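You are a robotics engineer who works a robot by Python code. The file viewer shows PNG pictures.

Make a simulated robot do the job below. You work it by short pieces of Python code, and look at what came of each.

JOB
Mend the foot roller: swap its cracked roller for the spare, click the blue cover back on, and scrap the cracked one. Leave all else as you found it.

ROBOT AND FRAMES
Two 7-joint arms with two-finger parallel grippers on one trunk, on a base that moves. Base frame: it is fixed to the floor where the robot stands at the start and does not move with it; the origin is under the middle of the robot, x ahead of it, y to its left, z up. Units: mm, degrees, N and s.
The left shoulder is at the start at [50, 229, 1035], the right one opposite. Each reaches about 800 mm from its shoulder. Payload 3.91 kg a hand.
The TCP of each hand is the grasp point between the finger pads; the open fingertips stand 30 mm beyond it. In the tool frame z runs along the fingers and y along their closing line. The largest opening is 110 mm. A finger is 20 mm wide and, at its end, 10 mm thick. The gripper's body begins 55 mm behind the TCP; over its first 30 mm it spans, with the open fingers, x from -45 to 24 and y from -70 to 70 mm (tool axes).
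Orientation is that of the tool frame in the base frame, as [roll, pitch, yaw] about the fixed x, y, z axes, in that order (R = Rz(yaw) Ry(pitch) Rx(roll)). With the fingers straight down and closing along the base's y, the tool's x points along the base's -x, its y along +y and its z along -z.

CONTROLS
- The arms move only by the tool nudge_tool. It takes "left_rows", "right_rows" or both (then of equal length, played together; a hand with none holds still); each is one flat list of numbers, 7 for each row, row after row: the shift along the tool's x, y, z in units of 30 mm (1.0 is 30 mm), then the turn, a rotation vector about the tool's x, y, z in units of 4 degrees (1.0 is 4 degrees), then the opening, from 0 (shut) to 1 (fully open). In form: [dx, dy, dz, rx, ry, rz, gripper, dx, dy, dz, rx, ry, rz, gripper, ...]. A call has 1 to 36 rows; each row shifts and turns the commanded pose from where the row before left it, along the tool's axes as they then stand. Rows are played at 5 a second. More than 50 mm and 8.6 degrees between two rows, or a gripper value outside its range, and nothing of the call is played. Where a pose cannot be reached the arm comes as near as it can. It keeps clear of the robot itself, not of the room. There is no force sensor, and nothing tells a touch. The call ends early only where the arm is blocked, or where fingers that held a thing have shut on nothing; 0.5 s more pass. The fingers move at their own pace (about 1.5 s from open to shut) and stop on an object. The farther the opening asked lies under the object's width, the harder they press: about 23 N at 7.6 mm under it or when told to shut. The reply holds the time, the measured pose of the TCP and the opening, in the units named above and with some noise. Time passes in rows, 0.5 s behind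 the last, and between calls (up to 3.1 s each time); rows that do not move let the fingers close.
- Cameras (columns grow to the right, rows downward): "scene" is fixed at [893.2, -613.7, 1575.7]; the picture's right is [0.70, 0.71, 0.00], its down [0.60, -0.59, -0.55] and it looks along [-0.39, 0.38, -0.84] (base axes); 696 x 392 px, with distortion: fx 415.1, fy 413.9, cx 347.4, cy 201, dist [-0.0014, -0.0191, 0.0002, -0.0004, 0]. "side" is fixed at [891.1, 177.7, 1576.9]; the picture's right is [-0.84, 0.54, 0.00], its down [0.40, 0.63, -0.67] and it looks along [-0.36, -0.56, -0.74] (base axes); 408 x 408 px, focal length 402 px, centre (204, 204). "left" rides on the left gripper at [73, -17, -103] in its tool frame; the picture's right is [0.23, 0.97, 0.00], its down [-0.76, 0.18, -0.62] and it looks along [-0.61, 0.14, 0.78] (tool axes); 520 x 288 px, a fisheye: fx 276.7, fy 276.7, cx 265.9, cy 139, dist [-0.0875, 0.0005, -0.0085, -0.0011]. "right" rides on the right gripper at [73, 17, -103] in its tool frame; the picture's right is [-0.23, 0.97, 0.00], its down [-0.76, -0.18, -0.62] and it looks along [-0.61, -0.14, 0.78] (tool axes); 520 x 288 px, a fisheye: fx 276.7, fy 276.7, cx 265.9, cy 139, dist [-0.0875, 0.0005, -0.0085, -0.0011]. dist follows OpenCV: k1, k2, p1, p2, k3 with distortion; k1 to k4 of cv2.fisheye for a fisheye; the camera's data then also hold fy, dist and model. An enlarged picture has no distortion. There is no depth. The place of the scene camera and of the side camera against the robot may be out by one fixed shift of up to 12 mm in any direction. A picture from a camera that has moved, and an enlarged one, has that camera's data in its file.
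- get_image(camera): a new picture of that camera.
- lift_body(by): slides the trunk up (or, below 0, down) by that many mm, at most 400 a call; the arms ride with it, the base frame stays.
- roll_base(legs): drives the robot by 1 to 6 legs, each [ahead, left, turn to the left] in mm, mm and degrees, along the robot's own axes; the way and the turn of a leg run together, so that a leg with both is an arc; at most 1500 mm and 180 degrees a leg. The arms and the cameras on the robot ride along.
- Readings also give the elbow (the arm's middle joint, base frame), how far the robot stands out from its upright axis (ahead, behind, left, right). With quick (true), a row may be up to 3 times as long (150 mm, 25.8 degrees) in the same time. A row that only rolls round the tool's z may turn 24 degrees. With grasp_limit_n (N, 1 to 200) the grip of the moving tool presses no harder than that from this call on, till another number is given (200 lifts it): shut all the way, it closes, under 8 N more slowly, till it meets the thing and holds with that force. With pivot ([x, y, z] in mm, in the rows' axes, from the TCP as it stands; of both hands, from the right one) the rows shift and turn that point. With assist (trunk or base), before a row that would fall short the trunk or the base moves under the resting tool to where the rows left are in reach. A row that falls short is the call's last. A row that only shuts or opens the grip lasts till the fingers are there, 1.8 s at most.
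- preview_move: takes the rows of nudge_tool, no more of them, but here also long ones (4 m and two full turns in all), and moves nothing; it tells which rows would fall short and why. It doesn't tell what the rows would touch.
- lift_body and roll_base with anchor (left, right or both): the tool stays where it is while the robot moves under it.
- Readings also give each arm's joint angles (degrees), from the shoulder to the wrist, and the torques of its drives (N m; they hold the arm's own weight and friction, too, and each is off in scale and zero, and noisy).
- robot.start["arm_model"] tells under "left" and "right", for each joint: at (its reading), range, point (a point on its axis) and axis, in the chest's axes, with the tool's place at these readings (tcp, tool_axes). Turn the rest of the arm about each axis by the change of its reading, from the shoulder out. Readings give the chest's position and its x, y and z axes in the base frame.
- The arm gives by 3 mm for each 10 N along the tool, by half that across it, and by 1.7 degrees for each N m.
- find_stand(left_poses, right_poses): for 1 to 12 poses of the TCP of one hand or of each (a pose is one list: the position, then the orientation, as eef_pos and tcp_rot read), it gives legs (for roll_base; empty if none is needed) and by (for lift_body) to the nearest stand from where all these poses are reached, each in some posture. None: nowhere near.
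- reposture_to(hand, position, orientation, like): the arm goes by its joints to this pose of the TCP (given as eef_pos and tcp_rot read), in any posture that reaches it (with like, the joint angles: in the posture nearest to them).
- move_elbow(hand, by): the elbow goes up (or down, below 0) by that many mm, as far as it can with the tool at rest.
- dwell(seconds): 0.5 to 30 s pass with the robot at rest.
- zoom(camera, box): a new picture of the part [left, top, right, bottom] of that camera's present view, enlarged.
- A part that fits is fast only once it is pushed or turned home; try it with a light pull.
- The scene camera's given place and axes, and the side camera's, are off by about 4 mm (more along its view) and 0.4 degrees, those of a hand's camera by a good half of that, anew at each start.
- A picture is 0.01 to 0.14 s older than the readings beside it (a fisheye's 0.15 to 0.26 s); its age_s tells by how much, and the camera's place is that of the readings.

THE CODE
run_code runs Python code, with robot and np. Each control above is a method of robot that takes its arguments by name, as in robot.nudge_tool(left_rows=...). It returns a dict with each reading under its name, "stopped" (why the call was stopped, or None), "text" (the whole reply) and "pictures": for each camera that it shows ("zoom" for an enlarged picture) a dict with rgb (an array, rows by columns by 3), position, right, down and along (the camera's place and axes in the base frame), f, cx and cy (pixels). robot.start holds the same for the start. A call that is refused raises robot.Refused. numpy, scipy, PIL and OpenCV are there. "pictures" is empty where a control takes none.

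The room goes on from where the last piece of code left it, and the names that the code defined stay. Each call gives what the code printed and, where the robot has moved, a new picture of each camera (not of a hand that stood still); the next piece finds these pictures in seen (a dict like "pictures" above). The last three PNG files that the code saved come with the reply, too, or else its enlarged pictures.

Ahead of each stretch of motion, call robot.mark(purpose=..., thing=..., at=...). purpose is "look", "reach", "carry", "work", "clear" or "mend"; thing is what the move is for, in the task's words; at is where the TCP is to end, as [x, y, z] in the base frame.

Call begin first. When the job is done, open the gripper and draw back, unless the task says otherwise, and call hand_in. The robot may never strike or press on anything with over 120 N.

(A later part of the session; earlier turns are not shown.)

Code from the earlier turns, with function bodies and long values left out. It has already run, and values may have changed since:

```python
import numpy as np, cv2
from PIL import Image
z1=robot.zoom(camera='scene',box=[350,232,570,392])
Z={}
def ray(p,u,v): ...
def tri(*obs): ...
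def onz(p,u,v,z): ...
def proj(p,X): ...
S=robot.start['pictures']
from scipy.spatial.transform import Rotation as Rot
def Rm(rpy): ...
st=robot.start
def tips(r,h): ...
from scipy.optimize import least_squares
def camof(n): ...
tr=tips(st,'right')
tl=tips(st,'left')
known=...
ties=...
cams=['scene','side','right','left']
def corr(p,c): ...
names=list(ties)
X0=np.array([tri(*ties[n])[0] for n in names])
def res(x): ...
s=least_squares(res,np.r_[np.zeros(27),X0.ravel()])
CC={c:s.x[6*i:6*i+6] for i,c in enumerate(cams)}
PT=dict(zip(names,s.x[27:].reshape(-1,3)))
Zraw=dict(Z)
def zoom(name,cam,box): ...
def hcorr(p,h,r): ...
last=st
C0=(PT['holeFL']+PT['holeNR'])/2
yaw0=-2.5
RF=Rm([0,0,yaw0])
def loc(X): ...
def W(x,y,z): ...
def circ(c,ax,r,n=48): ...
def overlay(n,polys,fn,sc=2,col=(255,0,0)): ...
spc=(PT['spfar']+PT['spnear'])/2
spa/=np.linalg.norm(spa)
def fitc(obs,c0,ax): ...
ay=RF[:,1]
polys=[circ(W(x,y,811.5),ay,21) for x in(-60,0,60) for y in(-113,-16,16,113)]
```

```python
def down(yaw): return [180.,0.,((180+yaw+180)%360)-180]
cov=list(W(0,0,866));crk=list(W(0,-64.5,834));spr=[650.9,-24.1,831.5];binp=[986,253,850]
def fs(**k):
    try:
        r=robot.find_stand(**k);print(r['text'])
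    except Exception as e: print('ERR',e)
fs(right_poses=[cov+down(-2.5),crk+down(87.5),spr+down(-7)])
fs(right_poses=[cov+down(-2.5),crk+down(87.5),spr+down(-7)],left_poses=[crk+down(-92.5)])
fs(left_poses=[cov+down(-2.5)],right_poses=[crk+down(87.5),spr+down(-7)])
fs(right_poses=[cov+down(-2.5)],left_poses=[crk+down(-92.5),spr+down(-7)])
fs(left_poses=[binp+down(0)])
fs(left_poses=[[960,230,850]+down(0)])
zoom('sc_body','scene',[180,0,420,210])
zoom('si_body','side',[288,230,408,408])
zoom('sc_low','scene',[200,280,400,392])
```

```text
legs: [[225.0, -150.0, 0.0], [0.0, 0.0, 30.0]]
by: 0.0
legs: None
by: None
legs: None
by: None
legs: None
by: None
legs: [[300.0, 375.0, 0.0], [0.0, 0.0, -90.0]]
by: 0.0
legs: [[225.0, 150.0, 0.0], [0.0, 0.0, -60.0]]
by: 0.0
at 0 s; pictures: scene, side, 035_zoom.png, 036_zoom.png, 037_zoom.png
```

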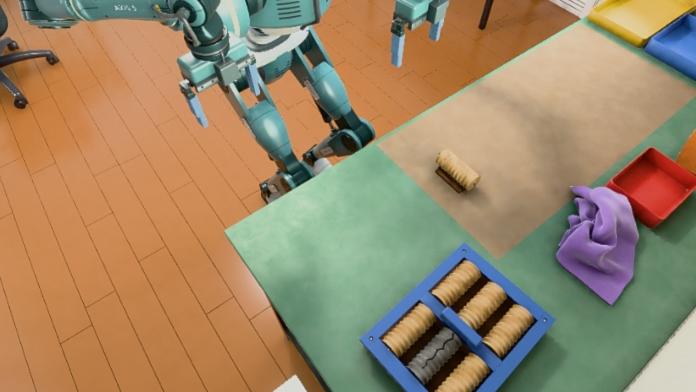

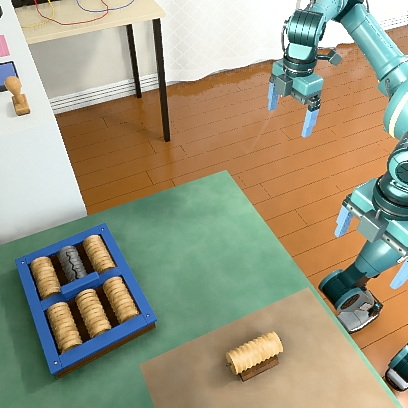

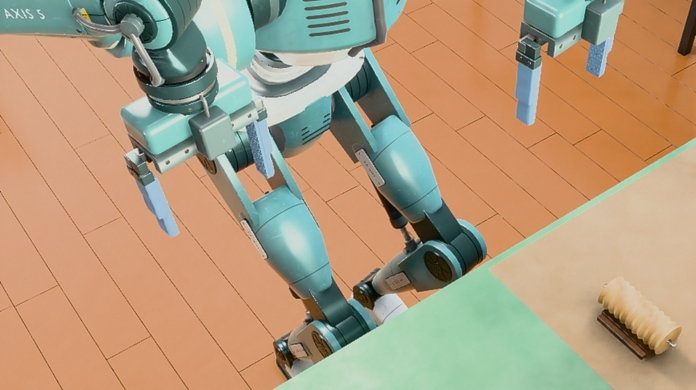

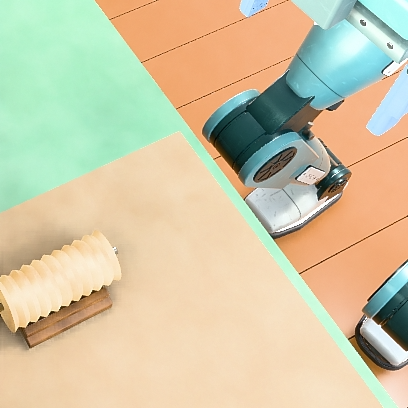

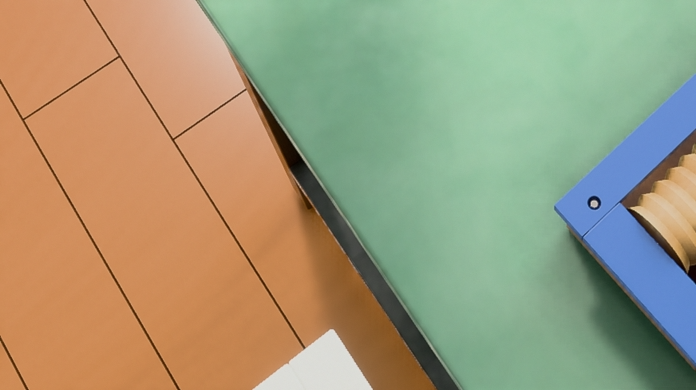

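```python
AM=robot.start['arm_model']
def fk(h,q,full=False):
    m=AM[h];R=np.eye(3);t=np.zeros(3);pts=[];axs=[]
    for i in range(7):
        p=np.array(m['point'][i]);a=np.array(m['axis'][i]);a=a/np.linalg.norm(a)
        pts.append(R@p+t);axs.append(R@a)
        Ri=cv2.Rodrigues(a*np.radians(q[i]-m['at'][i]))[0]
        t=t+R@(p-Ri@p);R=R@Ri
    P=R@np.array(m['tcp'])+t;Rt=R@np.array(m['tool_axes']).T
    return (P,Rt,np.array(pts),np.array(axs)) if full else (P,Rt)
for q4 in(2,10,20,30,40,50,60):
    q=np.array(AM['right']['at']);q[3]=q4;P,Rt,pts,_=fk('right',q,True);print(q4,np.linalg.norm(pts[5]-pts[1]).round(1))
te=PT['matfar']-PT['matc'];ty=np.arctan2(te[1],te[0]);tn=np.array([np.cos(ty),np.sin(ty)]);tt=np.array([-tn[1],tn[0]]);print(np.degrees(ty))
def tab(xy): d=np.array(xy[:2])-PT['tablec'][:2];return np.array([d@tn,d@tt]).round(0)
def untab(a,b): return PT['tablec'][:2]+a*tn+b*tt
print(tab(cov),tab(crk),tab(spr),tab(binp))
for y in(-150,0,150,300):
  for x in (830,880,930):
    r=robot.find_stand(left_poses=[[x,y+229,850]+down(0)],right_poses=[[x,y-229,850]+down(0)])
    print(x,y,r['legs'],r['by'],tab(r['legs'][0]) if r['legs'] else None)
def ony(p,u,v,y):
    o,d=ray(Z[p],u,v);return (o+d*(y-o[1])/d[1]).round(0)
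print('chest front',ony('sc_body',325,52,0),'waist',ony('sc_body',330,95,0),'pelvis',ony('sc_body',315,135,0))
print('knee',tri(('sc_body',322,348),('si_body',275,164)))
print('table leg foot',onz('sc_low',310,210,0),onz(S['right'],245,5,0))
```

```text
2 610.5
10 611.1
20 607.6
30 599.5
40 586.8
50 569.7
60 548.2
-7.1912175475548485
[464. 233.] [469. 169.] [202. 502.] [499. 818.]
830 -150 [[300.0, 0.0, 0.0]] 0.0 [-149.  482.]
880 -150 [[300.0, 0.0, 0.0]] 0.0 [-149.  482.]
930 -150 None None None
830 0 [[300.0, 0.0, 0.0]] 0.0 [-149.  482.]
880 0 [[300.0, 0.0, 0.0]] 0.0 [-149.  482.]
930 0 [[300.0, 0.0, 0.0]] 0.0 [-149.  482.]
830 150 [[300.0, 75.0, 0.0]] 0.0 [-159.  556.]
880 150 [[300.0, 150.0, 0.0]] 0.0 [-168.  630.]
930 150 [[300.0, 150.0, 0.0]] 0.0 [-168.  630.]
830 300 [[300.0, 225.0, 0.0]] 0.0 [-178.  705.]
880 300 [[375.0, 525.0, 0.0]] 0.0 [-141. 1012.]
930 300 [[375.0, 525.0, 0.0]] 0.0 [-141. 1012.]
chest front [ 26.   0. 862.] waist [ 23.   0. 784.] pelvis [-38.   0. 668.]
knee (array([  65.7, -135.9,  250.6]), [4.0, 4.0])
table leg foot [ 445.4 -481.8    0. ] [ 419.2 -475.4    0. ]
at 0 s; pictures: scene, side
```

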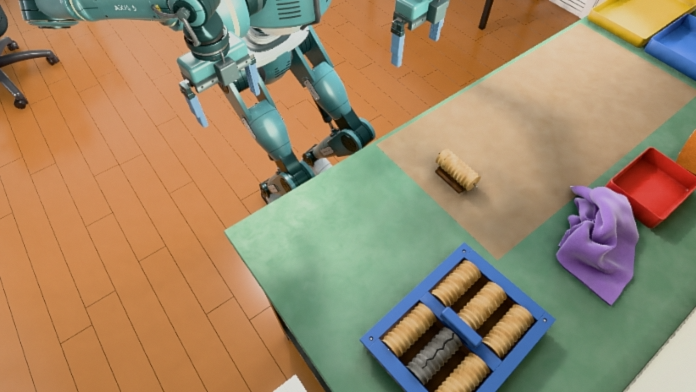

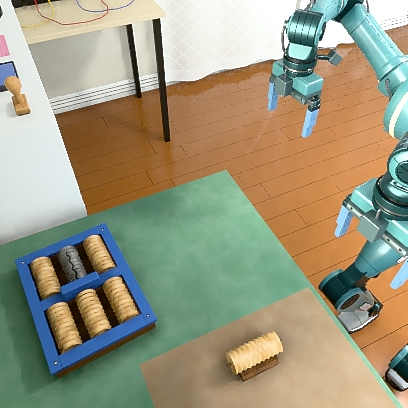

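```python
def Rd(yaw): return Rm([0,0,yaw])@Rm([180,0,180])
def rows_from(poses,P0,R0):
    out=[];P,R=np.array(P0,float),R0
    for Pn,Rn,g in poses:
        d=R.T@(np.array(Pn)-P)/30;w=np.degrees(Rot.from_matrix(R.T@Rn).as_rotvec())/4
        out+=[*map(float,d),*map(float,w),float(np.clip(g/110,0,1))];P,R=np.array(Pn,float),Rn
    return out
def pose(r,h): return np.array(r[h+'_eef_pos'],float),Rm(r[h+'_tcp_rot'])
def asif(stand,P,R):
    Rb=Rm([0,0,stand[2]]);return Rb.T@(np.array(P)-[stand[0],stand[1],0]),Rb.T@R
def pv(h,stand,lst):
    poses=[(*asif(stand,P,Rd(y)),110) for P,y in lst]
    sh=np.array([50,229 if h=='left' else -229,1036])
    print(h,[round(float(np.linalg.norm(p[0]+[0,0,190]-sh))) for p in poses])
    r=robot.preview_move(**{h+'_rows':rows_from(poses,*pose(st,h))});print(r['text'])
for D,L in((135,230),(135,200)):
    stand=[*untab(-D,L),-7.2];print(stand)
    pv('left',stand,[(W(0,0,930),87.5),(W(0,0,858),87.5)])
    pv('right',stand,[(W(0,-64.5,910),-92.5),(W(0,-64.5,834),-92.5),(spr,-7)])
print('shelf corner',tri(('sc_low',331,329),('si_0',87,215)))
```

```text
[np.float64(282.8450941901465), np.float64(-251.38406049070392), -7.2]
left [599, 594]
every row is in reach
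right [583, 579, 577]
right hand would fall short: row 1, 2, 3 (row 1: joint 1, 2 at its end (1 is at the shoulder); short by 148.0 mm and 29.0 degrees; no clear posture reaches the last pose from here; it does with the base 71.0 mm ahead and 71.0 to the left; it does with the tool turned by [30.0, 0.0, 0.0] degrees about the base axes; with assist the robot looks for a place from which the rows are in reach)
[np.float64(279.08965944831925), np.float64(-281.14807752301795), -7.2]
left [589, 583]
every row is in reach
right [592, 589, 603]
right hand would fall short: row 1, 2, 3 (row 1: joint 1, 2 at its end (1 is at the shoulder); short by 171.0 mm and 32.0 degrees; no clear posture reaches the last pose from here; it does with the base 0.0 mm ahead and 100.0 to the left; it does with the tool turned by [30.0, 0.0, 0.0] degrees about the base axes; with assist the robot looks for a place from which the rows are in reach)
shelf corner (array([ 751.8, -574.7,  763.1]), [33.8, 33.8])
at 0 s; pictures: scene, side
```

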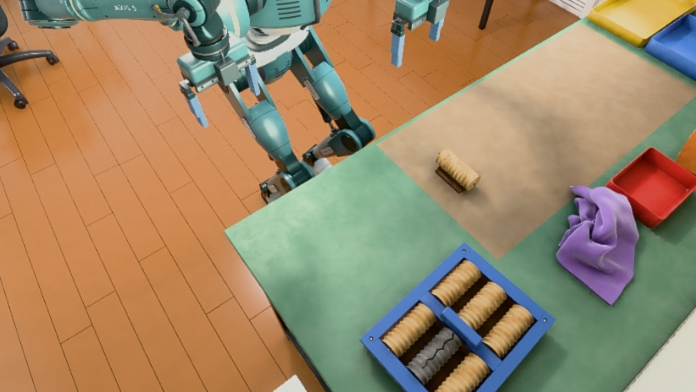

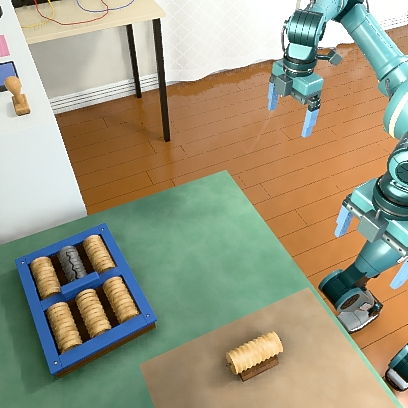

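```python
def ik(h,P,R,q0,elbow_z=None):
    rg=np.array(AM[h]['range'])
    def r(q):
        p,Rt,pts,_=fk(h,q,True)
        o=list(p-P)+list(np.degrees(Rot.from_matrix(Rt@R.T).as_rotvec())*3)
        if elbow_z is not None:o.append(0.05*(pts[3][2]-elbow_z))
        return np.array(o+list(0.002*(q-q0)))
    q0=np.array(q0,float)
    s=least_squares(r,np.clip(q0,rg[:,0]+1,rg[:,1]-1),bounds=(rg[:,0],rg[:,1]));return s.x,np.abs(s.fun[:6]).max()
stand=[*untab(-148,470),-4.0];print(stand)
cov_down=np.r_[untab(195,180),811];crk_down=np.r_[untab(210,398),823];print(cov_down,crk_down)
qs=np.array(AM['right']['at'])
for nm,P,y in [('pre',W(0,0,960),-92.5),('cov',W(0,0,858),-92.5),('covd',cov_down,-92.5),('crk',crk,-92.5),('crkd',crk_down,-7),('spr',spr,-7)]:
    Pb,Rb=asif(stand,P,Rd(y));Pb=Pb-[0,0,1036]
    q,e=ik('right',Pb,Rb,[90,20,90,55,90,-92,100],20);print(nm,q.round(0),round(e,2))
    if nm=='pre':qpre=q
for t in np.linspace(0,1,9):
    p,Rt,pts,_=fk('right',qs+(qpre-qs)*t,True);print((p+[0,0,1036]).round(0),Rt[:,2].round(2),pts[3].round(0))
for nm,P,R in [('crkd',crk_down,Rd(-7)),('bin',[975,250,830],Rm([0,0,-7])@Rm([0,-15,0])@Rd(90)),('bin',[975,250,890],Rm([0,0,-7])@Rm([0,-15,0])@Rd(90))]:
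    Pb,Rb=asif(stand,P,R);Pb=Pb-[0,0,1036]
    q,e=ik('left',Pb,Rb,AM['left']['at'],20);print(nm,q.round(0),round(e,2))
```

```text
[np.float64(299.9908314107614), np.float64(-11.644569177400228), -4.0]
[ 603.99022364 -342.3005377   811.        ] [ 646.16172462 -127.89306464  823.        ]
pre [  93.   29.  -69.   54.   79. -109.  112.] 0.0
cov [ 95.  33. -97.  59.  96. -88. 114.] 0.0
covd [ 111.   78. -121.  131.   87.  -80.  140.] 0.0
crk [  96.   37. -105.   55.  100.  -83.  105.] 0.0
crkd [  95.   34. -100.  121.   90.  -82.   90.] 0.0
spr [ 94.  14. -97. 109.  92. -83.  98.] 0.0
[ 314. -363. 1032.] [ 0.  0. -1.] [  55. -507.  138.]
[ 336. -414. 1022.] [ 0.09  0.14 -0.99] [  46. -529.   82.]
[ 361. -448.  994.] [ 0.14  0.27 -0.95] [  59. -538.   26.]
[ 395. -457.  957.] [ 0.14  0.36 -0.92] [  92. -536.  -22.]
[ 438. -440.  924.] [ 0.11  0.42 -0.9 ] [ 139. -522.  -53.]
[ 485. -404.  904.] [ 0.05  0.42 -0.9 ] [ 195. -496.  -65.]
[ 530. -358.  902.] [-0.01  0.36 -0.93] [ 250. -460.  -55.]
[ 568. -311.  920.] [-0.03  0.21 -0.98] [ 297. -416.  -25.]
[ 598. -271.  960.] [-0.  0. -1.] [ 328. -365.   20.]
crkd [ 94.  -1. -98.  95. -86.  82. -88.] 0.0
bin [  96.   34. -108.   54.  -82.   67.  -74.] 0.0
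bin [ 94.  35. -91.  53. -92.  79. -74.] 0.0
at 0 s; pictures: none, as the robot has not moved
```

```python
def rpy(R): return [float(a) for a in Rot.from_matrix(R).as_euler('xyz',degrees=True)]
def show(r,hs=('left','right')):
    global last
    last=r
    print('t',r['t'],'stopped',r['stopped'],'base',r.get('robot x, y, heading'),'chest',r.get('chest position'))
    for h in hs: print(h,r[h+'_eef_pos'],r[h+'_tcp_rot'],'gap',r[h+'_finger_gap'],'\n  q',r[h+'_joint angles'],'\n  tq',r[h+'_joint torques'],'elbow',r[h+'_elbow'])
def mark(purpose,thing,at): robot.mark(purpose=purpose,thing=thing,at=[round(float(a),1) for a in at])
Pb,Rb=asif(stand,W(0,0,945),Rd(-92.5))
qpre,e=ik('right',Pb-[0,0,1036],Rb,qpre,30);print(qpre.round(0),e)
mark('reach','blue cover',Pb)
r=robot.reposture_to(hand='right',position=[float(a) for a in Pb],orientation=rpy(Rb),like=[float(a) for a in qpre])
show(r);print(r['text'])
```

```text
[  96.   31.  -80.   56.   86. -104.  113.] 2.3660708478701054e-05
t 3.5 stopped None base [-1.5, 0.4, -0.2] chest [0.0, 0.3, 1036.4]
left [463.1, 5.6, 1044.6] [180.0, 0.0, -180.0] gap 109.9 
  q [108.9, 9.9, -79.6, 74.3, -75.1, 107.6, -111.5] 
  tq [12.57, 2.73, 5.52, -0.16, -0.04, 0.01, -0.01] elbow [338.7, 264.1, 1141.1]
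right [598.2, -271.3, 944.9] [-179.9, -0.1, 91.5] gap 109.9 
  q [93.9, 30.7, -75.8, 55.2, 83.5, -105.2, 112.6] 
  tq [11.84, 0.05, 6.14, 0.33, -0.08, 0.03, -0.05] elbow [325.1, -372.3, 1057.6]
t: 3.5
left_eef_pos: [463.1, 5.6, 1044.6]
left_tcp_rot: [180.0, 0.0, -180.0]
left_finger_gap: 109.9
left_joint angles: [108.9, 9.9, -79.6, 74.3, -75.1, 107.6, -111.5]
left_joint torques: [12.57, 2.73, 5.52, -0.16, -0.04, 0.01, -0.01]
left_elbow: [338.7, 264.1, 1141.1]
right_eef_pos: [598.2, -271.3, 944.9]
right_tcp_rot: [-179.9, -0.1, 91.5]
right_finger_gap: 109.9
right_joint angles: [93.9, 30.7, -75.8, 55.2, 83.5, -105.2, 112.6]
right_joint torques: [11.84, 0.05, 6.14, 0.33, -0.08, 0.03, -0.05]
right_elbow: [325.1, -372.3, 1057.6]
trunk travel left (down, up): [-255.0, 248.0]
robot x, y, heading: [-1.5, 0.4, -0.2]
stands out: [669.0, 295.0, 328.0, 436.0]
chest position: [0.0, 0.3, 1036.4]
chest axes: [[1.0, 0.0, -0.0001], [0.0, 1.0, 0.0], [0.0001, 0.0, 1.0]]
at 3 s; pictures: scene, right, side
```

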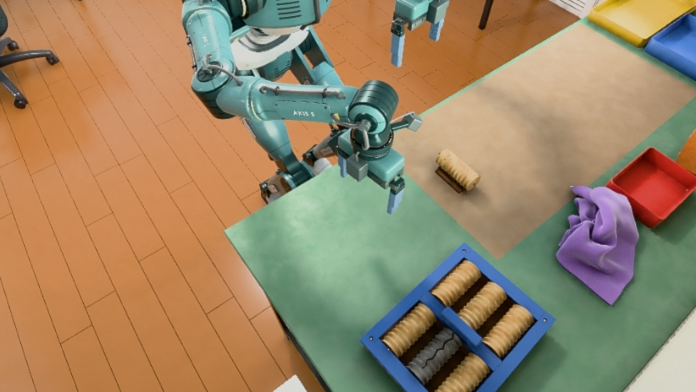

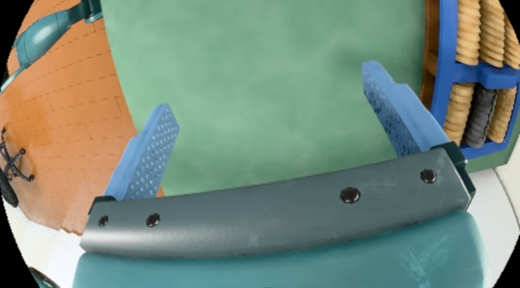

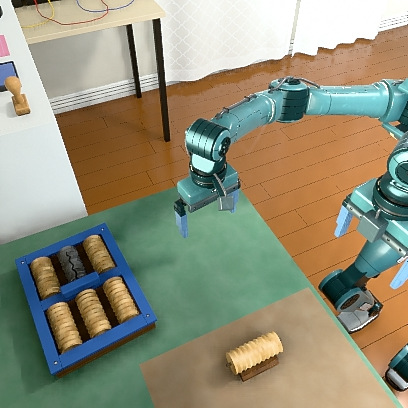

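```python
r1=r
zoom('r_side','right',[410,20,520,160])
zoom('sc_f2','scene',[320,140,430,225])
zoom('si_f2','side',[165,165,250,250])
for n in('sc_f2','si_f2'):print(n,{k:proj(n,v).round(0).tolist() for k,v in tips(r1,'right').items()})
print({k:proj('r_side',PT[k]).round(0) for k in('holeNR','cNR','holeNL','cNL')})
```

```text
sc_f2 {(-1, -1): [205.0, 178.0], (-1, 1): [400.0, 331.0], (1, -1): [238.0, 151.0], (1, 1): [432.0, 301.0]}
si_f2 {(-1, -1): [291.0, 203.0], (-1, 1): [85.0, 311.0], (1, -1): [318.0, 231.0], (1, 1): [110.0, 341.0]}
{'holeNR': array([190., 510.]), 'cNR': array([177., 519.]), 'holeNL': array([297., 226.]), 'cNL': array([290., 191.])}
at 3 s; pictures: 059_zoom.png, 060_zoom.png, 061_zoom.png
```

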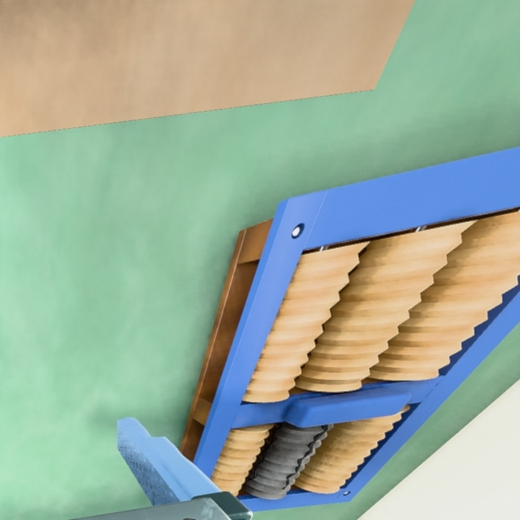

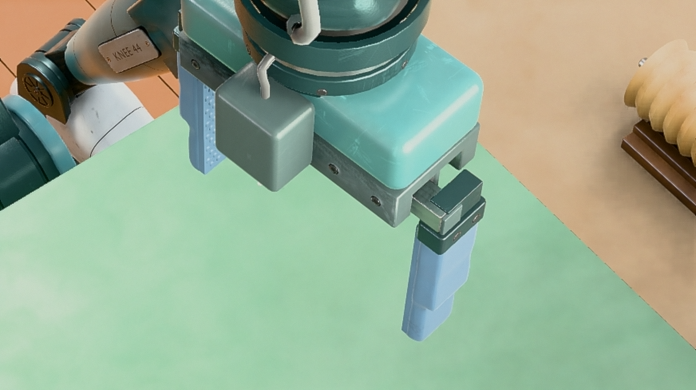

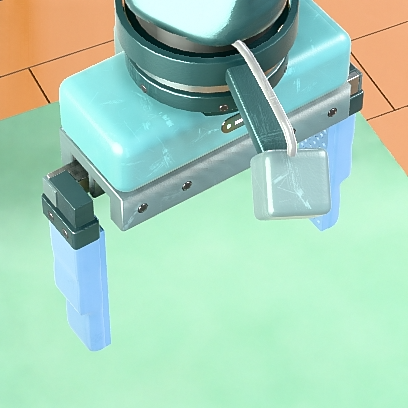

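```python
mark('reach','blue cover',W(0,0,945))
r=robot.roll_base(legs=[[301.5,-1.0,-3.8]])
show(r);r2=r
print(loc(r['right_eef_pos']),tab(r['robot x, y, heading']))
zoom('r_h3','right',[150,0,400,170])
zoom('sc_f3','scene',[380,250,570,392])
zoom('si_f3','side',[0,190,170,380])
```

```text
t 5.8 stopped None base [297.4, -12.6, -4.3] chest [298.9, -10.7, 1034.8]
left [761.1, -39.9, 1045.8] [180.0, 0.0, 175.9] gap 109.9 
  q [108.9, 9.9, -79.6, 74.3, -75.1, 107.6, -111.5] 
  tq [12.68, 2.84, 5.57, 0.01, -0.07, 0.0, 0.01] elbow [656.5, 225.1, 1142.0]
right [874.3, -324.6, 945.0] [-179.9, -0.1, 87.3] gap 109.9 
  q [93.8, 30.8, -75.8, 55.3, 83.6, -105.2, 112.6] 
  tq [11.54, 0.88, 6.07, 0.41, 0.0, 0.0, 0.0] elbow [593.6, -405.6, 1059.6]
[ -3.   -1.5 945. ] [-150.  469.]
at 6 s; pictures: scene, right, left, side, 063_zoom.png, 064_zoom.png, 065_zoom.png
```

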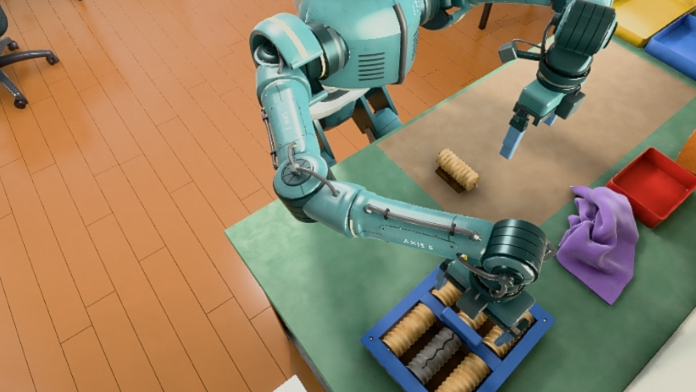

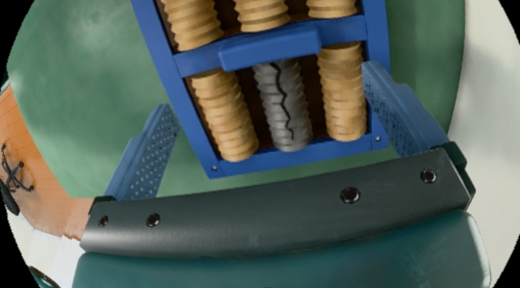

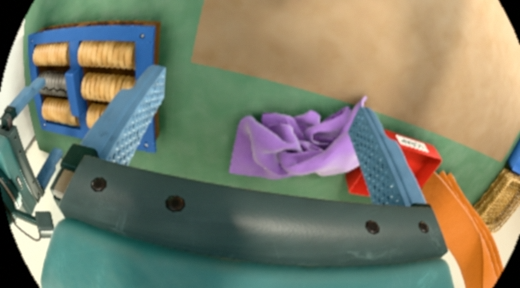

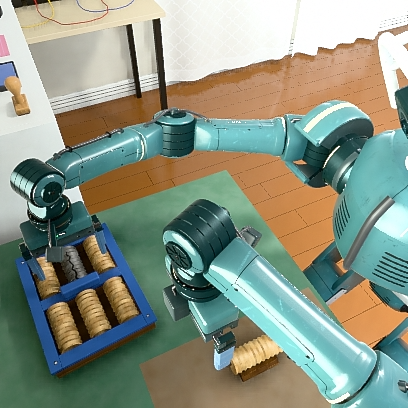

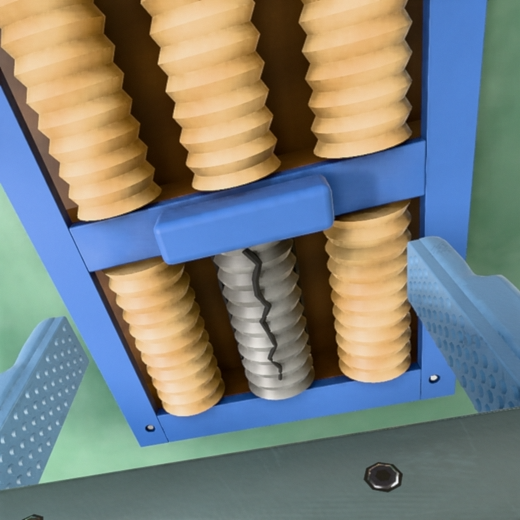

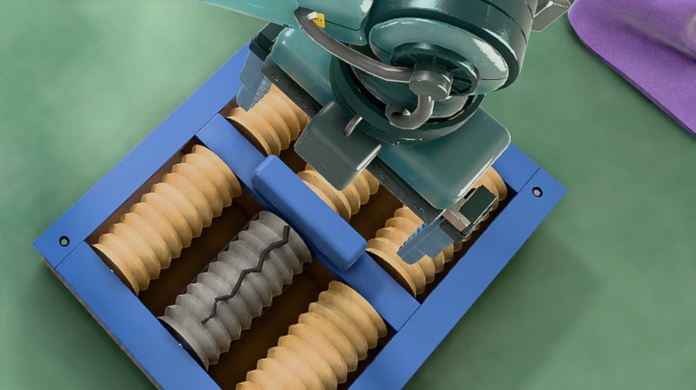

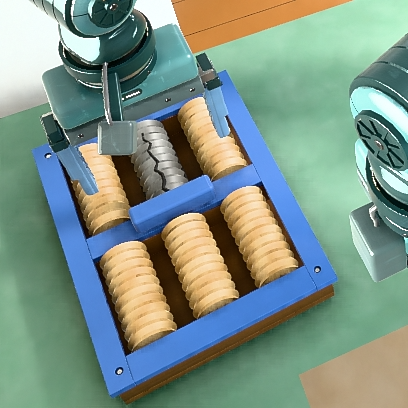

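```python
zoom('l_fr3','left',[20,10,175,165])
zoom('sc_f4','scene',[425,270,545,355])
zoom('si_f4','side',[20,220,110,310])
for n in('sc_f4','si_f4'):print(n,{k:proj(n,v).round(0).tolist() for k,v in tips(r2,'right').items()})
for uv in[(68,226),(90,272),(426,140),(425,196),(149.5,428),(434,378.5),(141,447),(455,394)]:
    print(loc(onz('r_h3',*uv,826.5)),loc(onz(Zraw['r_h3'],*uv,826.5)))
```

```text
sc_f4 {(-1, -1): [139.0, 100.0], (-1, 1): [386.0, 333.0], (1, -1): [176.0, 65.0], (1, 1): [422.0, 293.0]}
si_f4 {(-1, -1): [354.0, 125.0], (-1, 1): [105.0, 232.0], (1, -1): [370.0, 158.0], (1, 1): [118.0, 268.0]}
[-83.2  13.9 826.5] [-86.5  13.8 826.5]
[-82.9 -10.9 826.5] [-86.3 -11.4 826.5]
[ 85.8  13.2 826.5] [ 84.8  12.7 826.5]
[ 86.  -11.1 826.5] [ 85.  -11.8 826.5]
[ -91.8 -125.7  826.5] [ -95.5 -127.8  826.5]
[  94.3 -125.5  826.5] [  92.9 -127.2  826.5]
[-104.1 -142.   826.5] [-108.  -144.3  826.5]
[ 107.8 -141.6  826.5] [ 106.5 -143.5  826.5]
at 6 s; pictures: 067_zoom.png, 068_zoom.png, 069_zoom.png
```

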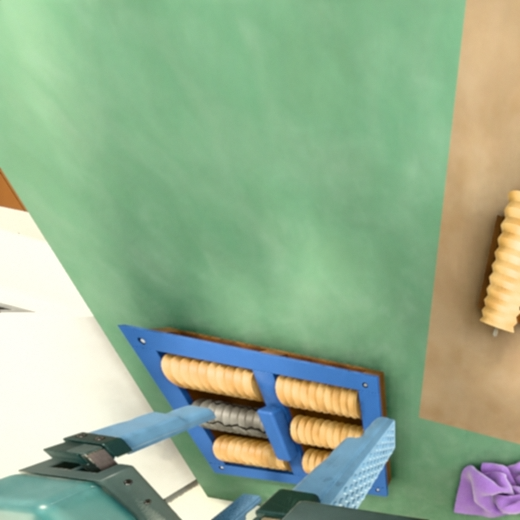

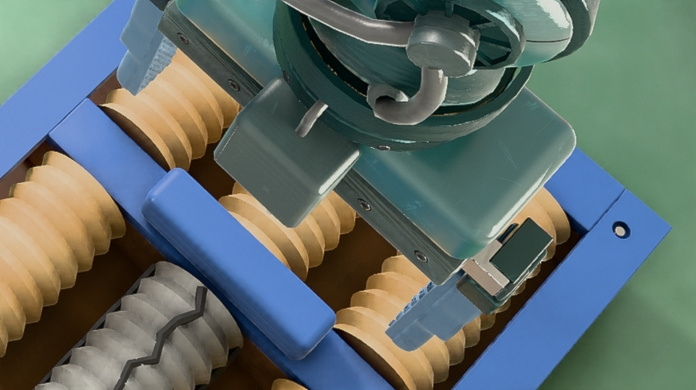

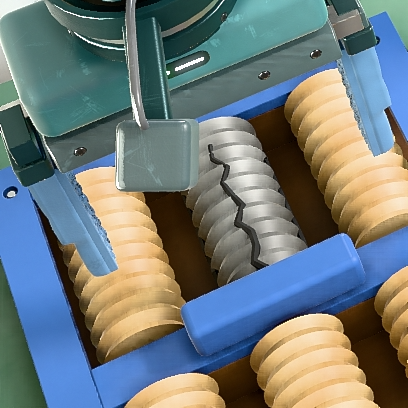

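```python
RD={n:st for n in Zraw};
for n in('r_side','sc_f2','si_f2'):RD[n]=r1
for n in('r_h3','sc_f3','si_f3','l_fr3','sc_f4','si_f4'):RD[n]=r2
ftip=[('r_f1',329,126,'right',1,-1),('r_f1',389,238,'right',-1,-1),('r_f2',75,169,'right',1,1),('r_f2',73,263,'right',-1,1),
('l_f1',367,155,'left',1,-1),('l_f1',370,278,'left',-1,-1),('l_f2',159,116,'left',1,1),('l_f2',100,226,'left',-1,1),
('sc_rf',269,342,'right',-1,-1),('sc_rf',500,200,'right',-1,1),('sc_rf',470,175,'right',1,1),
('sc_lf',243,335,'left',-1,-1),('sc_lf',434,204,'left',-1,1),('sc_lf',395,181,'left',1,1),
('si_rf',83,223,'right',-1,-1),('si_rf',117,210,'right',1,-1),('si_rf',252,358,'right',-1,1),
('si_lf',91,171,'left',-1,-1),('si_lf',127,150,'left',1,-1),('si_lf',324,387,'left',-1,1),
('sc_f2',205,175,'right',-1,-1),('sc_f2',401,329,'right',-1,1),('si_f2',110,344,'right',1,1),('si_f2',321,230,'right',1,-1),
('sc_f4',135,96,'right',-1,-1),('sc_f4',384,333,'right',-1,1),('si_f4',118,269,'right',1,1),('si_f4',376,156,'right',1,-1)]
# cover points: kind (h hole, c corner, i inner at bar, o inner outer), sx, sy
cobs=[('sc_fr',356,46,'h',-1,1),('si_k2',222.5,173,'h',-1,1),('sc_fr',552.5,214,'h',1,1),('si_k1',174,189,'h',1,1),('sc_k1',258.5,119.5,'h',-1,-1),('si_fr',232.5,43,'h',-1,-1),('l_fr',216,212,'h',-1,-1),('si_fr',51,119,'h',1,-1),
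('sc_k1',184,125,'c',-1,-1),('si_fr',239,29,'c',-1,-1),('l_fr',183,194,'c',-1,-1),('sc_fr',358,25,'c',-1,1),('si_k2',286,197,'c',-1,1),('sc_fr',579,213,'c',1,1),('si_k1',143,265,'c',1,1),
('r_side',297.5,231,'h',-1,1),('r_side',346,493,'h',1,-1),
('r_h3',68,226,'i',-1,1),('r_h3',90,272,'i',-1,-1),('r_h3',426,140,'i',1,1),('r_h3',425,196,'i',1,-1),('r_h3',149.5,428,'h',-1,-1),('r_h3',434,378.5,'h',1,-1),('r_h3',141,447,'c',-1,-1),('r_h3',455,394,'c',1,-1),
('sc_c1',151,52,'i',-1,-1),('sc_c1',197,8,'i',-1,1),('l_fr3',142,341.5,'h',-1,-1),('l_fr3',365.5,385,'h',-1,1),('l_fr3',377.5,490,'h',1,1),('l_fr3',222,469,'h',1,-1)]
ties2={k:list(ties[k]) for k in('tablec','matc','matfar','spfar','spnear')}
ties2['matfar']+=[('r_side',374,90),('l_fr3',420,417)];ties2['spfar']+=[('l_fr3',495,335)]
nm2=list(ties2)
def camc(n,C,dB):
    c=camof(n);p=Zraw[n]
    if c in('scene','side'):return corr(p,C[c])
    R=Rm(RD[n][c+'_tcp_rot'])@Rm(st[c+'_tcp_rot']).T
    return corr(p,np.r_[R@C[c][:3]+(0 if RD[n] is r2 else dB),R@C[c][3:]])
def res2(x):
    C={c:x[6*i:6*i+6] for i,c in enumerate(cams)};sh=x[24:27];Lf,wf,gf=x[27:30];dB=x[30:33];cx,cy,cz,cyaw=x[33:37];dm=dict(h=x[37:39],c=x[39:41],i=x[41:43]);X=x[43:].reshape(-1,3);r=[]
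    cache={}
    def cam(n):
        if n not in cache:cache[n]=camc(n,C,dB)
        return cache[n]
    for n,u,v,h,sx,sy in ftip:
        P,R=pose(RD[n],h);P=P+R@[wf*sx,gf*sy,Lf]+(0 if RD[n] is r2 else dB);p=cam(n);d=np.linalg.norm(P-p['position'])
        r+=list((proj(p,P)-[u,v])*d/p['f']/(0.5 if camof(n) in('left','right') else 0.8))
    Rc=Rm([0,0,cyaw])
    for n,u,v,k,sx,sy in cobs:
        p=cam(n);P=Rc@[dm[k][0]*sx,dm[k][1]*sy,0]+[cx,cy,cz];r+=list((proj(p,P)-[u,v])/(1.0 if p['f']<1500 else 2))
    for n,P in zip(nm2,X):
        for m,u,v in ties2[n]:
            p=cam(m);r+=list((proj(p,P)-[u,v])/(1.0 if p['f']<1200 else 2))
    for c in cams[:2]: r+=list((C[c][:3]-sh)/4)+list(C[c][3:]/0.35)
    for c in cams[2:]: r+=list(C[c][:3]/2)+list(C[c][3:]/0.2)
    r+=list(sh/6)+[(Lf-30)/2,(wf-10)/1,(gf-55)/1]+list(dB/1.0)
    r+=[(X[0,2]-X[1,2]+0.5)/1,(X[1,2]-X[2,2])/0.3,(X[3,2]-X[4,2])/0.5]
    return np.array(r)
x0=np.r_[s.x[:27] if len(s.x)>27 else np.zeros(27),30,10,55,0,0,0,C0,-2.5,93,127,105.5,143,84.7,11.5,np.array([PT[n] for n in nm2]).ravel()]
s2=least_squares(res2,x0,loss='soft_l1');x=s2.x
print(s2.cost,len(s2.fun),np.abs(s2.fun).max())
for i,c in enumerate(cams):print(c,x[6*i:6*i+6].round(2))
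print('finger',x[27:30].round(2),'dB',x[30:33].round(2),'cover',x[33:37].round(2),x[37:43].round(1))
print(dict(zip(nm2,x[43:].reshape(-1,3).round(1).tolist())))
```

```text
31.506059402469806 186 3.0593336767934716
scene [ 0.22  0.34 -7.52  0.15  0.28  0.17]
side [ 1.48  4.44 -1.41  0.03 -0.33 -0.02]
right [-0.68  0.75 -0.58  0.2  -0.17  0.25]
left [-1.71  1.12 -0.26  0.17  0.16  0.  ]
finger [28.64  9.79 55.77] dB [0.4  1.88 0.53] cover [ 878.91 -322.1   828.56   -2.48] [ 93.2 126.9 105.9 142.7  84.8  12.2]
{'tablec': [388.7, -495.0, 780.4], 'matc': [451.2, -81.2, 781.0], 'matfar': [846.5, -133.6, 781.0], 'spfar': [711.1, -29.9, 811.4], 'spnear': [592.6, -14.7, 811.4]}
at 6 s; pictures: none, as the robot has not moved
```

```python
CC={c:x[6*i:6*i+6].copy() for i,c in enumerate(cams)};dB=x[30:33].copy()
for n in Zraw: Z[n]=camc(n,CC,dB)
Z['sc_0']=corr(S['scene'],CC['scene']);Z['si_0']=corr(S['side'],CC['side'])
C0=x[33:36].copy();yaw0=float(x[36]);RF=Rm([0,0,yaw0]);ZC=C0[2];ZT=781.0
PT.update(dict(zip(nm2,x[43:].reshape(-1,3).copy())))
from scipy.spatial.transform import Slerp
CMD={h:[*pose(last,h),110.0] for h in('left','right')}
def path(h,wps,acc=500.,start=None):
    """wps: (P,R,gap,speed,blend radius); gives poses at 5 a second"""
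    P0,R0,g0=start or CMD[h]
    K=[(np.array(P0,float),R0,g0,0,0)]+[(np.array(w[0],float),)+tuple(w[1:]) for w in wps]
    def mix(a,b,t): return (a[0]+(b[0]-a[0])*t,a[1]@Rot.from_rotvec(Rot.from_matrix(a[1].T@b[1]).as_rotvec()*t).as_matrix(),a[2]+(b[2]-a[2])*t)
    D=[K[0][:3]];V=[K[1][3]];cur=K[0]
    for i in range(1,len(K)):
        b=K[i][4] if i<len(K)-1 else 0
        if b>0:
            l1=np.linalg.norm(K[i][0]-cur[0]);l2=np.linalg.norm(K[i+1][0]-K[i][0])
            A=mix(cur,K[i],max(0,1-b/l1));B=mix(K[i],K[i+1],min(b/l2,0.9))
        else: A=K[i]
        for t in np.linspace(0,1,41)[1:]:D.append(mix(cur,A,t));V.append(K[i][3])
        cur=A
        if b>0:
            for t in np.linspace(0,1,21)[1:]:D.append(mix(mix(A,K[i],t),mix(K[i],B,t),t));V.append(max(K[i][3],K[i+1][3]))
            cur=B
    ds=np.array([max(np.linalg.norm(b[0]-a[0]),6.0*np.degrees(Rot.from_matrix(a[1].T@b[1]).magnitude()),1e-6) for a,b in zip(D[:-1],D[1:])])
    v=np.minimum(np.array(V,float),240);v[0]=v[-1]=0
    for i in range(1,len(v)):v[i]=min(v[i],np.sqrt(v[i-1]**2+2*acc*ds[i-1]))
    for i in range(len(v)-2,-1,-1):v[i]=min(v[i],np.sqrt(v[i+1]**2+2*acc*ds[i]))
    T=np.r_[0,np.cumsum(2*ds/(v[:-1]+v[1:]))];n=max(1,int(np.ceil(T[-1]/0.2)));out=[]
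    for t in np.linspace(0,T[-1],n+1)[1:]:
        i=min(np.searchsorted(T,t)-1,len(ds)-1);out.append(mix(D[i],D[i+1],min(1,(t-T[i])/(T[i+1]-T[i]))))
    return out
def mkrows(right=None,left=None):
    n=max(len(p) for p in(right,left) if p);kw={}
    for h,p in(('right',right),('left',left)):
        if p: kw[h+'_rows']=rows_from(list(p)+[p[-1]]*(n-len(p)),*CMD[h][:2])
    return kw
def prev(right=None,left=None):
    kw=mkrows(right,left);t=robot.preview_move(**kw)['text'];print(len(list(kw.values())[0])//7,'rows:',t);return t.startswith('every row')
def play(right=None,left=None,**k):
    r=robot.nudge_tool(**mkrows(right,left),**k);hs=[]
    for h,p in(('right',right),('left',left)):
        if p: CMD[h]=list(p[-1]);hs.append(h)
    show(r,hs)
    for h in hs:
        P,R=pose(r,h);print('  meas-cmd',(P-CMD[h][0]).round(1),np.degrees(Rot.from_matrix(R@CMD[h][1].T).as_rotvec()).round(2))
    return r
RG=Rd(yaw0-90);PG=W(0,0,859.5)
p=path('right',[(W(0,0,890),RG,98,150,5),(PG,RG,96,60,0)])
if prev(p):
    mark('reach','blue cover',PG);r=play(p)
    zoom('r_g','right',[120,20,440,200]);zoom('si_g','side',[30,235,130,335])
```

```text
6 rows: every row is in reach
t 7.3 stopped None base [301.8, -10.4, -4.1] chest [299.3, -10.7, 1034.8]
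right [878.8, -321.8, 861.1] [-179.8, -0.1, 87.3] gap 97.7 
  q [85.0, 31.6, -76.0, 57.5, 80.4, -97.4, 113.3] 
  tq [11.41, 0.94, 6.12, 0.37, -0.1, 0.09, 0.0] elbow [594.4, -410.6, 1017.3]
  meas-cmd [-0.1  0.3  1.6] [ 0.11  0.2  -0.22]
at 7 s; pictures: scene, right, side, 072_zoom.png, 073_zoom.png
```

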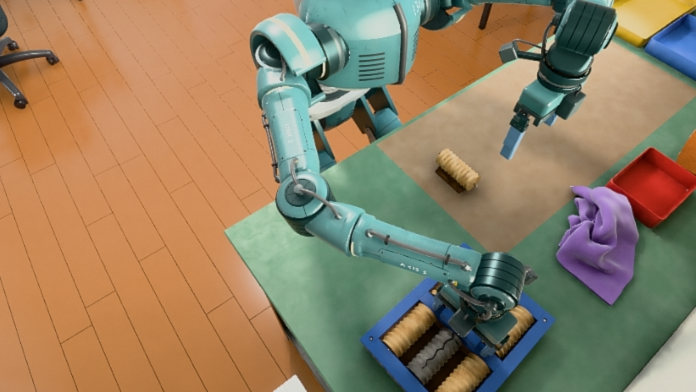

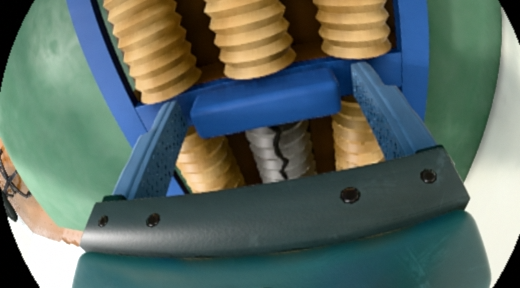

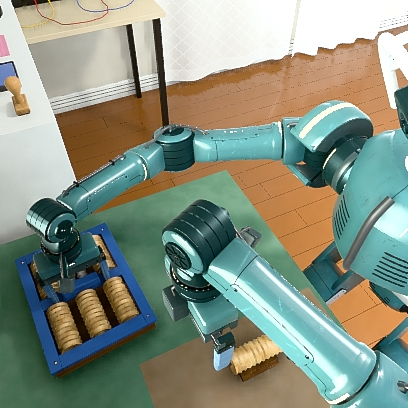

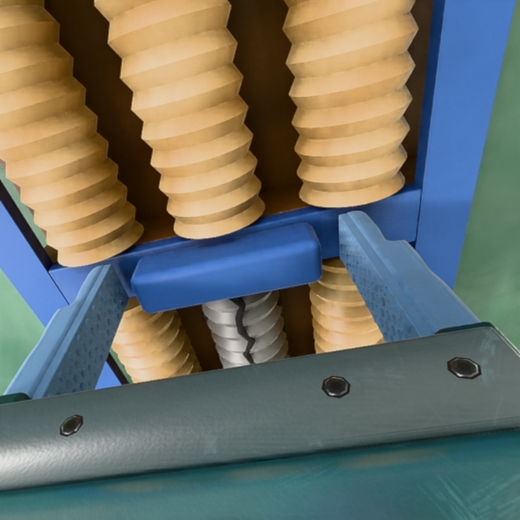

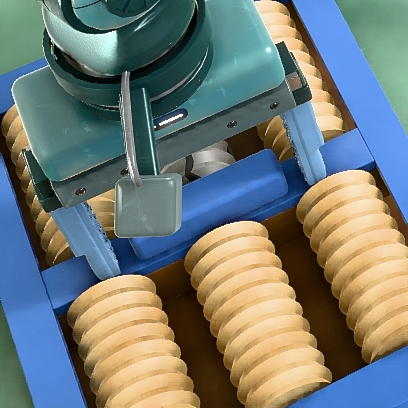

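```python
def fitT(obs,rot=False):
    def f(x):
        R=Rot.from_rotvec(np.radians(x[3:] if rot else [0,0,0])).as_matrix()
        return np.concatenate([proj(n,C0+R@(W(*L)-C0)+x[:3])-[u,v] for n,u,v,L in obs])
    s=least_squares(f,np.zeros(6 if rot else 3));return s.x.round(2),np.abs(s.fun).max().round(1)
d,e=fitT([('r_g',47,269,(-84.8,12,ZC)),('r_g',421,186,(84.8,12,ZC))]);print(d,e)
if np.abs(d[:2]).max()<1.5:
    mark('reach','blue cover',PG)
    r=play([(PG,RG,0)]);rgrip=r
    zoom('r_g2','right',[120,20,440,200]);zoom('si_g2','side',[0,210,180,390])
```

```text
[ 0.35 -0.65 -4.86] 1.1
t 8.7 stopped None base [301.8, -10.4, -4.1] chest [299.3, -10.7, 1034.8]
right [878.6, -321.7, 861.0] [-179.8, -0.1, 87.3] gap 79.7 
  q [85.0, 31.6, -76.0, 57.6, 80.4, -97.4, 113.4] 
  tq [11.69, 1.06, 6.18, 0.61, -0.05, 0.05, -0.03] elbow [594.4, -410.6, 1017.3]
  meas-cmd [-0.3  0.4  1.5] [ 0.11  0.2  -0.22]
at 9 s; pictures: scene, right, side, 076_zoom.png, 077_zoom.png
```

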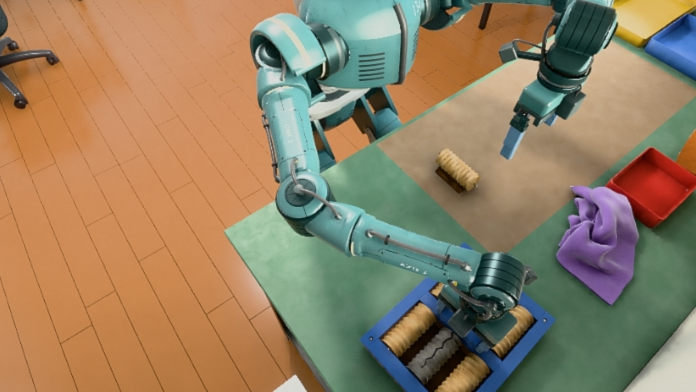

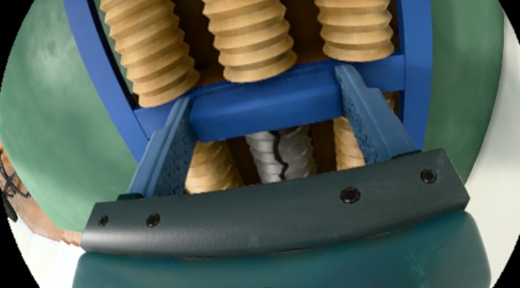

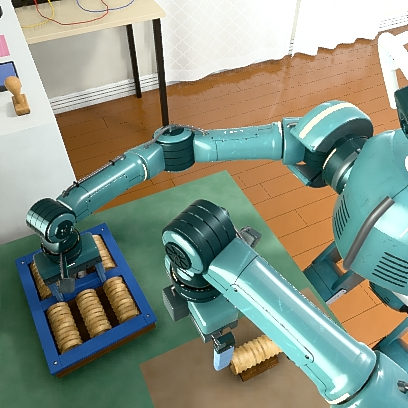

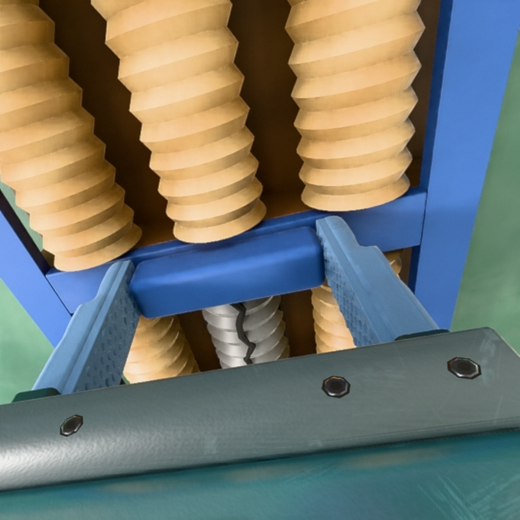

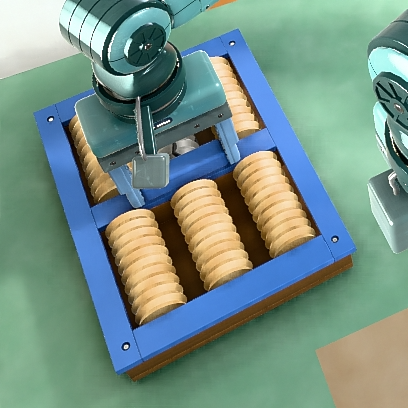

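```python
print(fitT([('r_g2',45,273,(-84.8,12,ZC)),('r_g2',427,190,(84.8,12,ZC)),('r_g2',421,245,(84.8,-12,ZC))]))
up=np.array([0,0,1.])
p=path('right',[(PG+22*up,RG,0,20,0)])
mark('work','blue cover',PG+22*up);r=play(p)
zoom('r_g3','right',[120,20,440,200]);zoom('si_g3','side',[0,210,180,390]);zoom('l_g3','left',[20,10,175,165])
```

```text
(array([ 0.92, -1.03, -0.76]), np.float64(0.9))
t 11.2 stopped None base [301.8, -10.4, -4.1] chest [299.4, -10.8, 1034.8]
right [877.8, -322.6, 881.8] [-179.8, -0.1, 87.3] gap 79.7 
  q [86.8, 31.5, -75.2, 57.5, 80.7, -99.7, 113.4] 
  tq [11.81, 1.19, 6.84, 0.71, 0.07, -0.03, -0.02] elbow [592.8, -408.0, 1022.6]
  meas-cmd [-1.1 -0.5  0.3] [ 0.11  0.2  -0.22]
at 11 s; pictures: scene, right, side, 080_zoom.png, 081_zoom.png, 082_zoom.png
```

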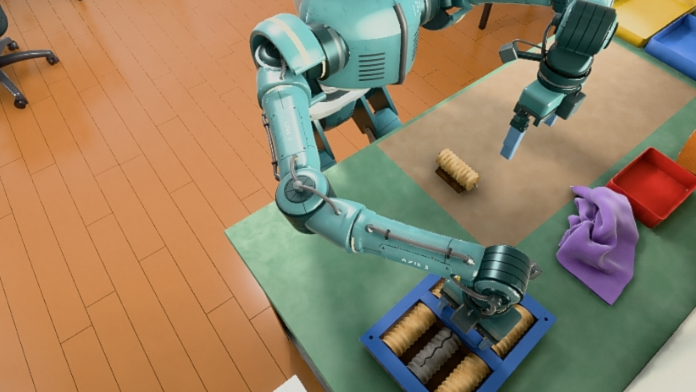

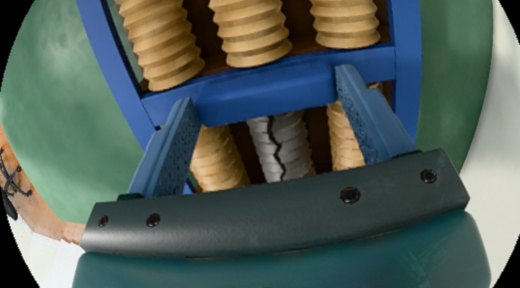

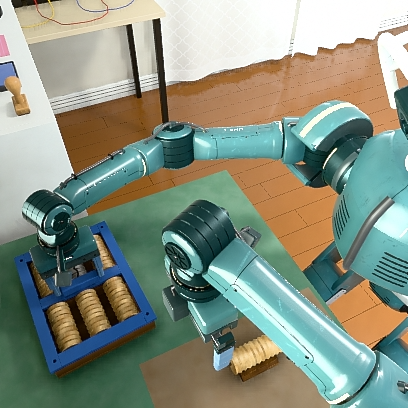

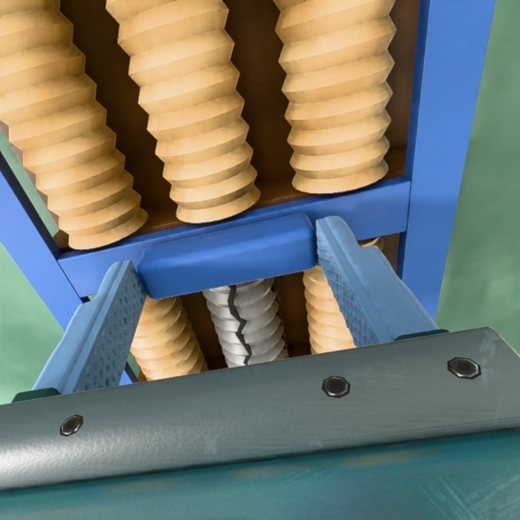

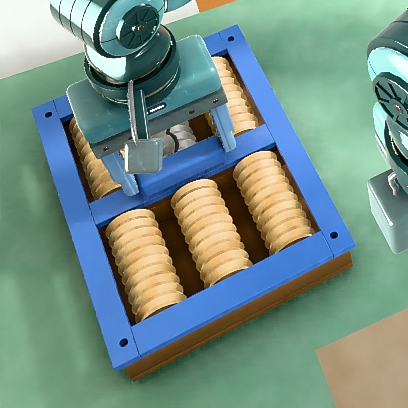

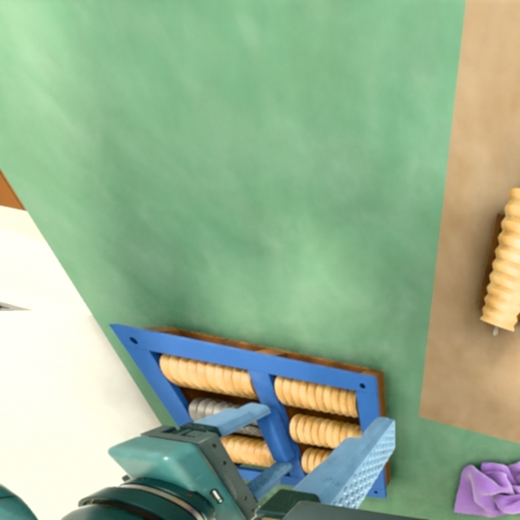

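```python
print(fitT([('r_g3',58,258,(-84.8,12,ZC)),('r_g3',412,180,(84.8,12,ZC)),('r_g3',407,231,(84.8,-12,ZC))]))
print(fitT([('si_g3',230.5,38.5,(-93.2,-126.9,ZC)),('si_g3',48.5,114.5,(93.2,-126.9,ZC)),('si_g3',334,235.5,(-93.2,126.9,ZC)),('si_g3',123.5,342.5,(93.2,126.9,ZC))]))
zoom('sc_g3','scene',[350,232,570,392]);zoom('si_g4','side',[40,245,120,325]);zoom('r_g4','right',[300,40,400,130])
```

```text
(array([-0.64, -1.89,  5.48]), np.float64(0.7))
(array([ 0.01, -0.34,  7.42]), np.float64(0.6))
at 11 s; pictures: 084_zoom.png, 085_zoom.png, 086_zoom.png
```

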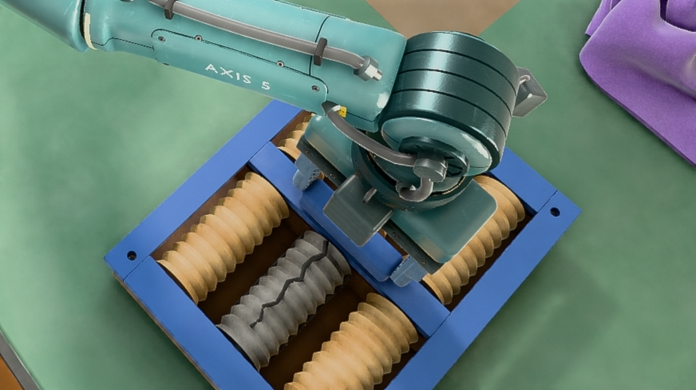

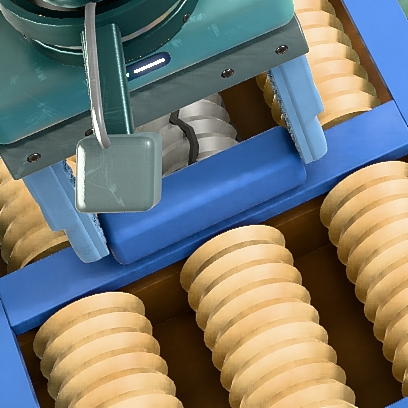

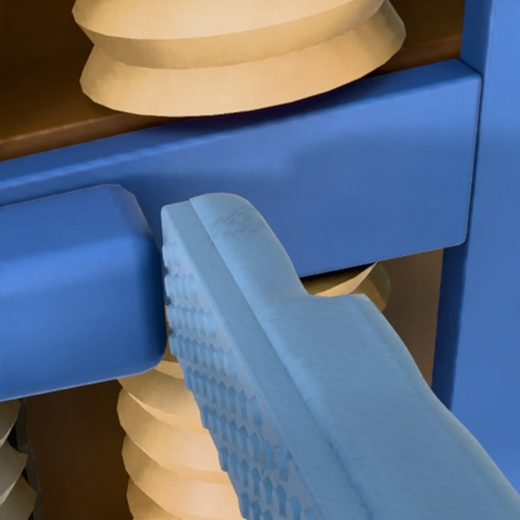

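```python
def box(x,y,z0,z1,off=(0,0,0)):
    c=[(-x,-y),(x,-y),(x,y),(-x,y),(-x,-y)]
    return [[W(a,b,z)+off for a,b in c] for z in(z0,z1)]+[[W(a,b,z0)+off,W(a,b,z1)+off] for a,b in c[:4]]
t=tips(last,'right');ft=[[t[-1,s]+1.4*up,t[1,s]+1.4*up,t[1,s]+11.4*up] for s in(-1,1)]
zoom('sc_g4','scene',[432,298,502,356]);zoom('l_g4','left',[25,55,95,125])
for n,fn in(('si_g4','a.png'),('sc_g4','b.png'),('l_g4','c.png')):overlay(n,box(40,11,ZC+7.3,ZC+27.3)+ft,fn,2)
```

```text
at 11 s; pictures: a.png, b.png, c.png
```

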